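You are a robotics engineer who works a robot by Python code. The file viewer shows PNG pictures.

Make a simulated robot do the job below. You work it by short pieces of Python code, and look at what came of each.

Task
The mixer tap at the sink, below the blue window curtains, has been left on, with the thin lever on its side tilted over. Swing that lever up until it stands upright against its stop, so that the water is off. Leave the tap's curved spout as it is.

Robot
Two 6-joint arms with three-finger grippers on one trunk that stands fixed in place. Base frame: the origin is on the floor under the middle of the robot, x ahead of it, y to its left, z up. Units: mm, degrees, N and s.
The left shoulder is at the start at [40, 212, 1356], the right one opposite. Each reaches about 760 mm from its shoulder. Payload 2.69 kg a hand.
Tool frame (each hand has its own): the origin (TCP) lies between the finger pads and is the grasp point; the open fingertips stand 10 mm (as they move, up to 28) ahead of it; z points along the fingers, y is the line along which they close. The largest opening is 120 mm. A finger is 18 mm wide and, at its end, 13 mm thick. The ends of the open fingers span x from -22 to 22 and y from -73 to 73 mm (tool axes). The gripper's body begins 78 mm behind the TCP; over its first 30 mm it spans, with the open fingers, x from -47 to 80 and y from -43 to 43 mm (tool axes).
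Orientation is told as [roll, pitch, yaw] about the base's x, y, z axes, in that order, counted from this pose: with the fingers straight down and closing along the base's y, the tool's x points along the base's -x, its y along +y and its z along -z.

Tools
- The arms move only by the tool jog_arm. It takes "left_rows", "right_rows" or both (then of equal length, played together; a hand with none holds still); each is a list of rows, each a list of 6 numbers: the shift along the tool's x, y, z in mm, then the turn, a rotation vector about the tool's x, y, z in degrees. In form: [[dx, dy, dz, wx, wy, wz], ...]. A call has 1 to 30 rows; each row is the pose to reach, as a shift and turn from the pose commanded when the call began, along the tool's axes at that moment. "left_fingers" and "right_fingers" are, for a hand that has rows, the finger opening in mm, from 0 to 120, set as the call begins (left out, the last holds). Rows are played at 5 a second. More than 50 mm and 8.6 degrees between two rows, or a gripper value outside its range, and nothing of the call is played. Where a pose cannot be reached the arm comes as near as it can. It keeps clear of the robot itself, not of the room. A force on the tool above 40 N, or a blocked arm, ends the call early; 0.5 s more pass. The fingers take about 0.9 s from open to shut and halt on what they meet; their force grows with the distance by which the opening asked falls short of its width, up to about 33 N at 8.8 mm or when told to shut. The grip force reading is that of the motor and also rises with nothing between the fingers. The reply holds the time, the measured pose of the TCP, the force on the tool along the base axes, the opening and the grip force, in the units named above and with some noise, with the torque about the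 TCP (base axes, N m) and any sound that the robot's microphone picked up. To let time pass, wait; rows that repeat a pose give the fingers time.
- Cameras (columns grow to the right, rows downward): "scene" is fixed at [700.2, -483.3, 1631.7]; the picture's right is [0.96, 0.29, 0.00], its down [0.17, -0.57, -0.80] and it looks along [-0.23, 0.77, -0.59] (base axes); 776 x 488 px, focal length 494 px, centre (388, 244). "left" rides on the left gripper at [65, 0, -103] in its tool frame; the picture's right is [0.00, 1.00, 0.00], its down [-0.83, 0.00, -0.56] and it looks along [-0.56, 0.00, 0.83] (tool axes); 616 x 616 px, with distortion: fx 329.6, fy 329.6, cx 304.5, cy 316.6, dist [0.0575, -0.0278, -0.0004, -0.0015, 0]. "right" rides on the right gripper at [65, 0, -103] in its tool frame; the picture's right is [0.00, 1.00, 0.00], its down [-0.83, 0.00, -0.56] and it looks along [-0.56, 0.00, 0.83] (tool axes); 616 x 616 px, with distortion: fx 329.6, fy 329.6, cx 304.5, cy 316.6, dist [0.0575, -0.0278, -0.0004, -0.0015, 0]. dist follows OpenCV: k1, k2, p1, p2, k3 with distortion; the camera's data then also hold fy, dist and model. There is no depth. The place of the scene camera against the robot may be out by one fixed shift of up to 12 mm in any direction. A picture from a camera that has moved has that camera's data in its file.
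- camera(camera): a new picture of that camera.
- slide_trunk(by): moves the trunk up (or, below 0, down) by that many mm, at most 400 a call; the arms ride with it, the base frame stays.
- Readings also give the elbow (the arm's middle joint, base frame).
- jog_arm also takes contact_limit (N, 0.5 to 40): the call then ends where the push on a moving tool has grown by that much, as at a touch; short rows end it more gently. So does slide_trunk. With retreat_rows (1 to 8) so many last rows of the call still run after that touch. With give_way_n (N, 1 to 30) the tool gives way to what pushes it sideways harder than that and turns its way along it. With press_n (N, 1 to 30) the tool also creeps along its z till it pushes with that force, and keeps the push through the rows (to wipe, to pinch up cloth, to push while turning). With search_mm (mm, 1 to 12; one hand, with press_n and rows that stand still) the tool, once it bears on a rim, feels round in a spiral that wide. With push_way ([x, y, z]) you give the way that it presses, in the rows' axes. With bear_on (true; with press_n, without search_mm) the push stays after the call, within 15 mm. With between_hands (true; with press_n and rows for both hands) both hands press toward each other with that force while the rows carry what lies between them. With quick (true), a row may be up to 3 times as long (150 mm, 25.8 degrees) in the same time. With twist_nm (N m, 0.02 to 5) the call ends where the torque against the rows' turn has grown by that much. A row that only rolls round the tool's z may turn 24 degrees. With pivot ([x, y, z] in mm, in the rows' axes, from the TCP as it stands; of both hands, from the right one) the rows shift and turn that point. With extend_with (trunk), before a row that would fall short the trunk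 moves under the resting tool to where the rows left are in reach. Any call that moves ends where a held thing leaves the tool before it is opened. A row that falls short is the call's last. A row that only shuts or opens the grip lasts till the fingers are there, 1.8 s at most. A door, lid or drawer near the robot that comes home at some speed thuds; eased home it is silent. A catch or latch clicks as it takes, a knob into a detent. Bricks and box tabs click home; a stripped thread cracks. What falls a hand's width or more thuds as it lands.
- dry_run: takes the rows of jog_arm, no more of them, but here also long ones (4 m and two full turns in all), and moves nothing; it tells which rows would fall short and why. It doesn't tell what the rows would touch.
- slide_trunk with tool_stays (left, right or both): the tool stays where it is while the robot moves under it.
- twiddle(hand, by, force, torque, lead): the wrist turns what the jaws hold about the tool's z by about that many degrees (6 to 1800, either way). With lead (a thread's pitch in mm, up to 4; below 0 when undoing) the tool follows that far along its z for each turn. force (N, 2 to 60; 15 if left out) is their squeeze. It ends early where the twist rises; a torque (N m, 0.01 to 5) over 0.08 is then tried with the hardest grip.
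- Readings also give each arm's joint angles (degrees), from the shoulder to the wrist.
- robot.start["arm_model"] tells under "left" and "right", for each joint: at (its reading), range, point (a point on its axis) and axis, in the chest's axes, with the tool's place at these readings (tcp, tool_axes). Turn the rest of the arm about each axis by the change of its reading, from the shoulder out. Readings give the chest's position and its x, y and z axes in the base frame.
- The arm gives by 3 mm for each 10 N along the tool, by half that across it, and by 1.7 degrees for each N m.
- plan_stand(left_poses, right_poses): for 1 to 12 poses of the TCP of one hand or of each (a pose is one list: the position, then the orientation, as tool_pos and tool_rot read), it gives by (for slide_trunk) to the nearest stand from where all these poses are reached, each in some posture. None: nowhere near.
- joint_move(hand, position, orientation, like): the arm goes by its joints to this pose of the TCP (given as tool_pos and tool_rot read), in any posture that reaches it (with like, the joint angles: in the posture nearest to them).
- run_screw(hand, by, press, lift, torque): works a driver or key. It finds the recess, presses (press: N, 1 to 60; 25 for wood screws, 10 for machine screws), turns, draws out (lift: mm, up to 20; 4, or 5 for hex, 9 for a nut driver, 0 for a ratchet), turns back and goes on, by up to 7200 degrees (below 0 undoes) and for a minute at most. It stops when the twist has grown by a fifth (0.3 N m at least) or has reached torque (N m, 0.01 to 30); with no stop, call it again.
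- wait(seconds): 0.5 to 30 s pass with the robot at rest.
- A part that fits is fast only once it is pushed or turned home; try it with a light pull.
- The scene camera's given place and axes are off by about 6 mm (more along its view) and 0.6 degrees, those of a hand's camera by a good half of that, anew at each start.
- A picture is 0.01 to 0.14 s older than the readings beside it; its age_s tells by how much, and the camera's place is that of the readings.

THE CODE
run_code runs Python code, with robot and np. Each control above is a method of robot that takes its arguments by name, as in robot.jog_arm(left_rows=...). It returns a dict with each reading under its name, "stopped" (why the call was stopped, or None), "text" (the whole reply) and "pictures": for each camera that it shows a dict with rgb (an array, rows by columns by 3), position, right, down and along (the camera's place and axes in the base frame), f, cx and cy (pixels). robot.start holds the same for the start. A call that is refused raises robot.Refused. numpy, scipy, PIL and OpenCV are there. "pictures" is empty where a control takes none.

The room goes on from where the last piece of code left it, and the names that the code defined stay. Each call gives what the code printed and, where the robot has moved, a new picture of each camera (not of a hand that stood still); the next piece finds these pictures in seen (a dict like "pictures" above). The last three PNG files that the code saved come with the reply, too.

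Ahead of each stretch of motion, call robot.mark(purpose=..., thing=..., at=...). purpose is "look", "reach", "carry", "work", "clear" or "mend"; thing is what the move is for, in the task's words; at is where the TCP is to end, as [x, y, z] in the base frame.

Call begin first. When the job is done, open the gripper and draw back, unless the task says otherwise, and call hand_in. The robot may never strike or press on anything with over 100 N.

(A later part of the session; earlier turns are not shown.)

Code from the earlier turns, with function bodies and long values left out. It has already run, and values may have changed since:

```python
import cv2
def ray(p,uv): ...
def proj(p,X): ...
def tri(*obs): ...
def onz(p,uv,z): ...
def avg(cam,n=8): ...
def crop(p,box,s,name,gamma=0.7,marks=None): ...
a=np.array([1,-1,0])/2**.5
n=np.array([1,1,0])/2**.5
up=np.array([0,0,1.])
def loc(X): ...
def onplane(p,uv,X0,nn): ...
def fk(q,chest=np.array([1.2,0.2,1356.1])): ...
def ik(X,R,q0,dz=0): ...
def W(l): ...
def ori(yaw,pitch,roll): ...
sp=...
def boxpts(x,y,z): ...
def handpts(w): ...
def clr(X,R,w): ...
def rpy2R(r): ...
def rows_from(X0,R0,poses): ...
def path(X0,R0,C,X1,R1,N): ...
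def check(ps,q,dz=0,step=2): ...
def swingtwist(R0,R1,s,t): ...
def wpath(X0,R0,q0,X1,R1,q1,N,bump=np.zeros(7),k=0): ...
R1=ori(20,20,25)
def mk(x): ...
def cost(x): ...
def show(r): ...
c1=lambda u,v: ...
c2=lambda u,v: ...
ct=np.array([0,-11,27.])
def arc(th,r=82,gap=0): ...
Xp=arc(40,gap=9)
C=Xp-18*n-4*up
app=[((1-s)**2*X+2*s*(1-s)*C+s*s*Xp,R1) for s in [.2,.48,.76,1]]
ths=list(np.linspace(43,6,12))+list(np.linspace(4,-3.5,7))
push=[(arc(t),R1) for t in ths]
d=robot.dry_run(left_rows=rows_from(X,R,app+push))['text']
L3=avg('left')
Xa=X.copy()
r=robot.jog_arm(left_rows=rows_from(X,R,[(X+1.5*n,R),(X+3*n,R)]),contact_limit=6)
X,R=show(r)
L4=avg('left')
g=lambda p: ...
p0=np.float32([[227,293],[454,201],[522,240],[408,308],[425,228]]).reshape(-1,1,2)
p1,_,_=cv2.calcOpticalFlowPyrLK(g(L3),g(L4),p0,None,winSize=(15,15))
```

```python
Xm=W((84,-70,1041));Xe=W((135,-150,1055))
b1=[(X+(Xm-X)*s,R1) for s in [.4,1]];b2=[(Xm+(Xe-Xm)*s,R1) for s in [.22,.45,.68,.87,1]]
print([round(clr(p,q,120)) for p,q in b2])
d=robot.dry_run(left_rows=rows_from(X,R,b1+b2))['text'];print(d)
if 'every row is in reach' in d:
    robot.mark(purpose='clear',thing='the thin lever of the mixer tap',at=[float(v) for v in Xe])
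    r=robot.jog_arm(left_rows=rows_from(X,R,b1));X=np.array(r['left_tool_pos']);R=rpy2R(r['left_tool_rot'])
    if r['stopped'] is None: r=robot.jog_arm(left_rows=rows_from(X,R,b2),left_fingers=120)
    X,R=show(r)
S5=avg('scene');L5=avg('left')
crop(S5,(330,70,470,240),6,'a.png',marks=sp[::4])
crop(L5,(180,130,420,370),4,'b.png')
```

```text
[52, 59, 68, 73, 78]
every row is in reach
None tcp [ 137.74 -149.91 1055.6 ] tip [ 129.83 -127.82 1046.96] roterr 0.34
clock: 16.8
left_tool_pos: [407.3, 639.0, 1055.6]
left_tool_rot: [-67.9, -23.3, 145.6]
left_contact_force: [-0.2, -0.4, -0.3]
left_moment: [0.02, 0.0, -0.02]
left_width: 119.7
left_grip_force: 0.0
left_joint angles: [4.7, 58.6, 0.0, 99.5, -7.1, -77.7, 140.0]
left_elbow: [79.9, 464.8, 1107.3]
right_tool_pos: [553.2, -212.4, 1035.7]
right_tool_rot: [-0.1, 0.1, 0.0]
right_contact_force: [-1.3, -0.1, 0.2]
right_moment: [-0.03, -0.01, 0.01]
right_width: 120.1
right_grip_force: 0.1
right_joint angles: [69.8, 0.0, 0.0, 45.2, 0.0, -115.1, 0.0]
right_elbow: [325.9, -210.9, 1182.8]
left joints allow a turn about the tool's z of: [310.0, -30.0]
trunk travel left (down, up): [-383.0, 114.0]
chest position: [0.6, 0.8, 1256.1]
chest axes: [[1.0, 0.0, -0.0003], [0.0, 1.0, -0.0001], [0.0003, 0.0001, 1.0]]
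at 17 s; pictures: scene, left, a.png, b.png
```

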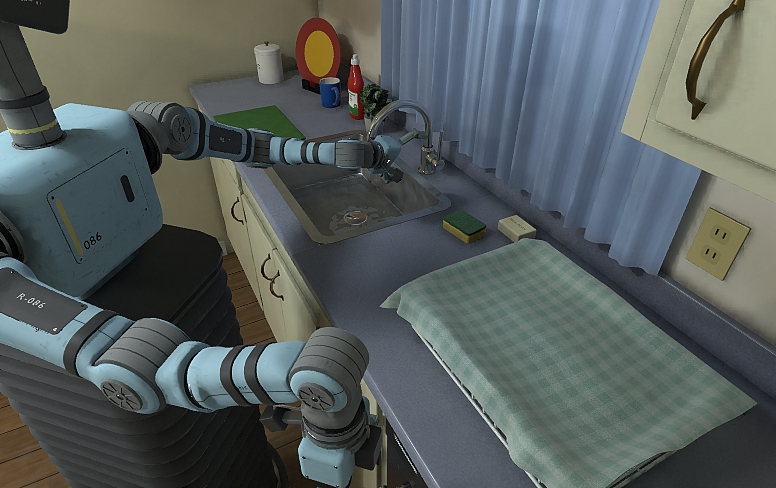

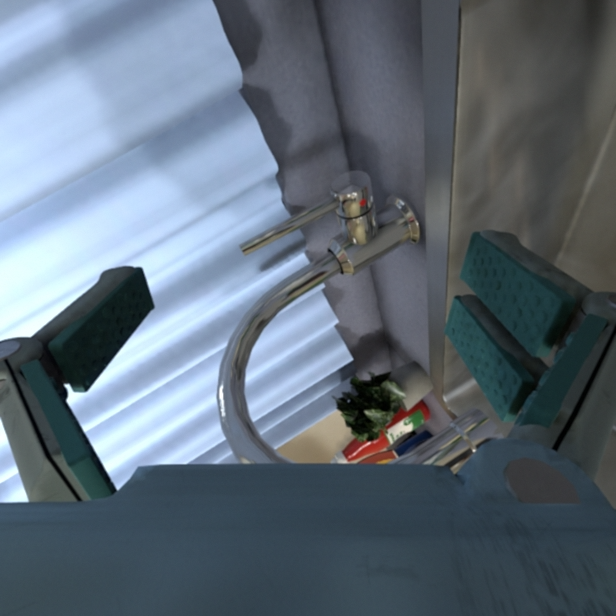

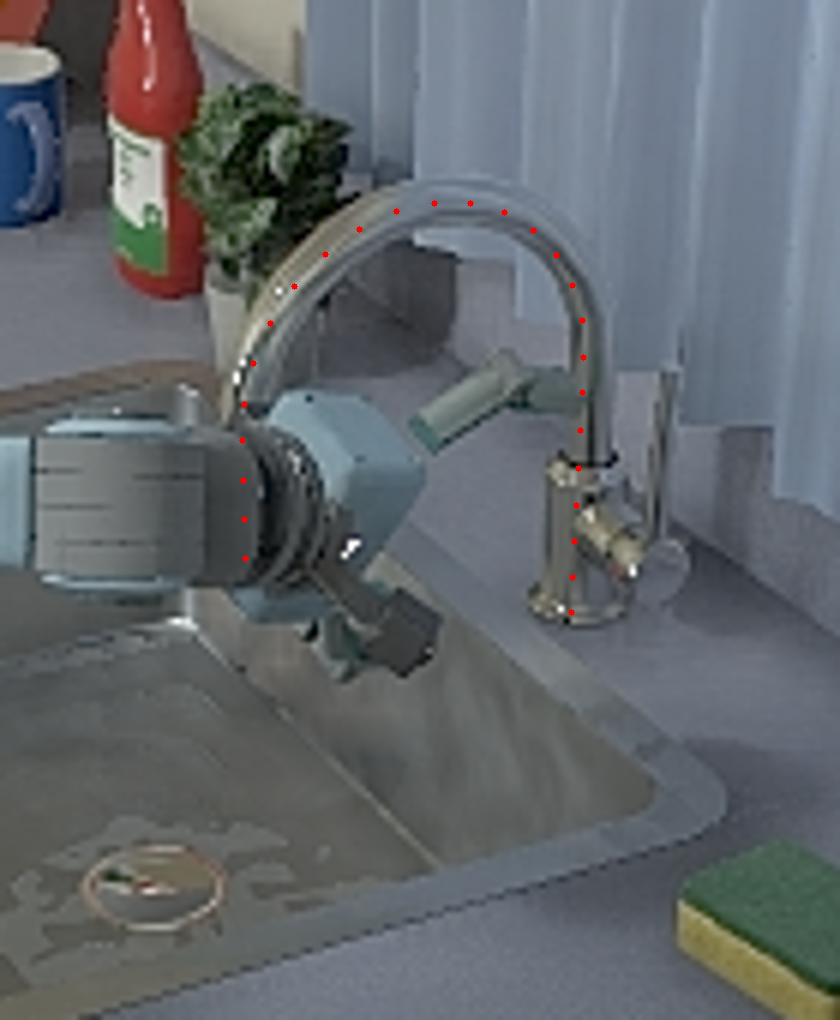

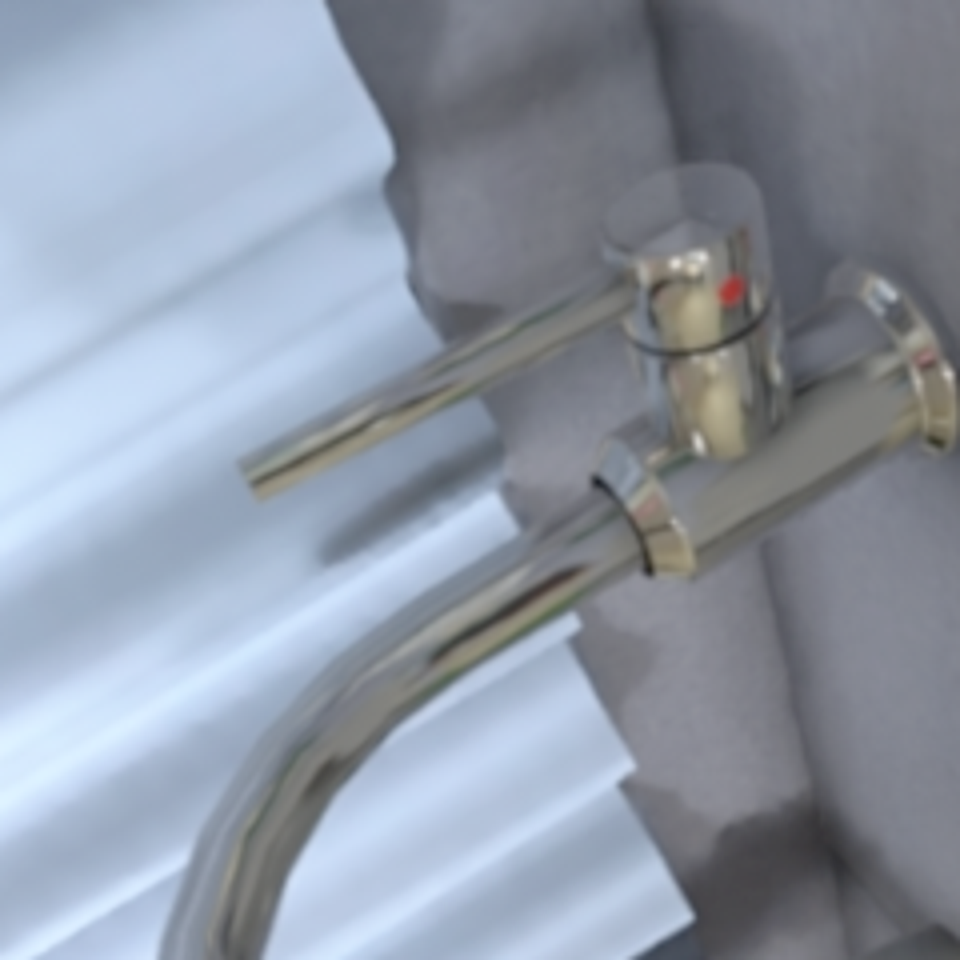

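Request:
hand_in()

```text
Handed in.
```

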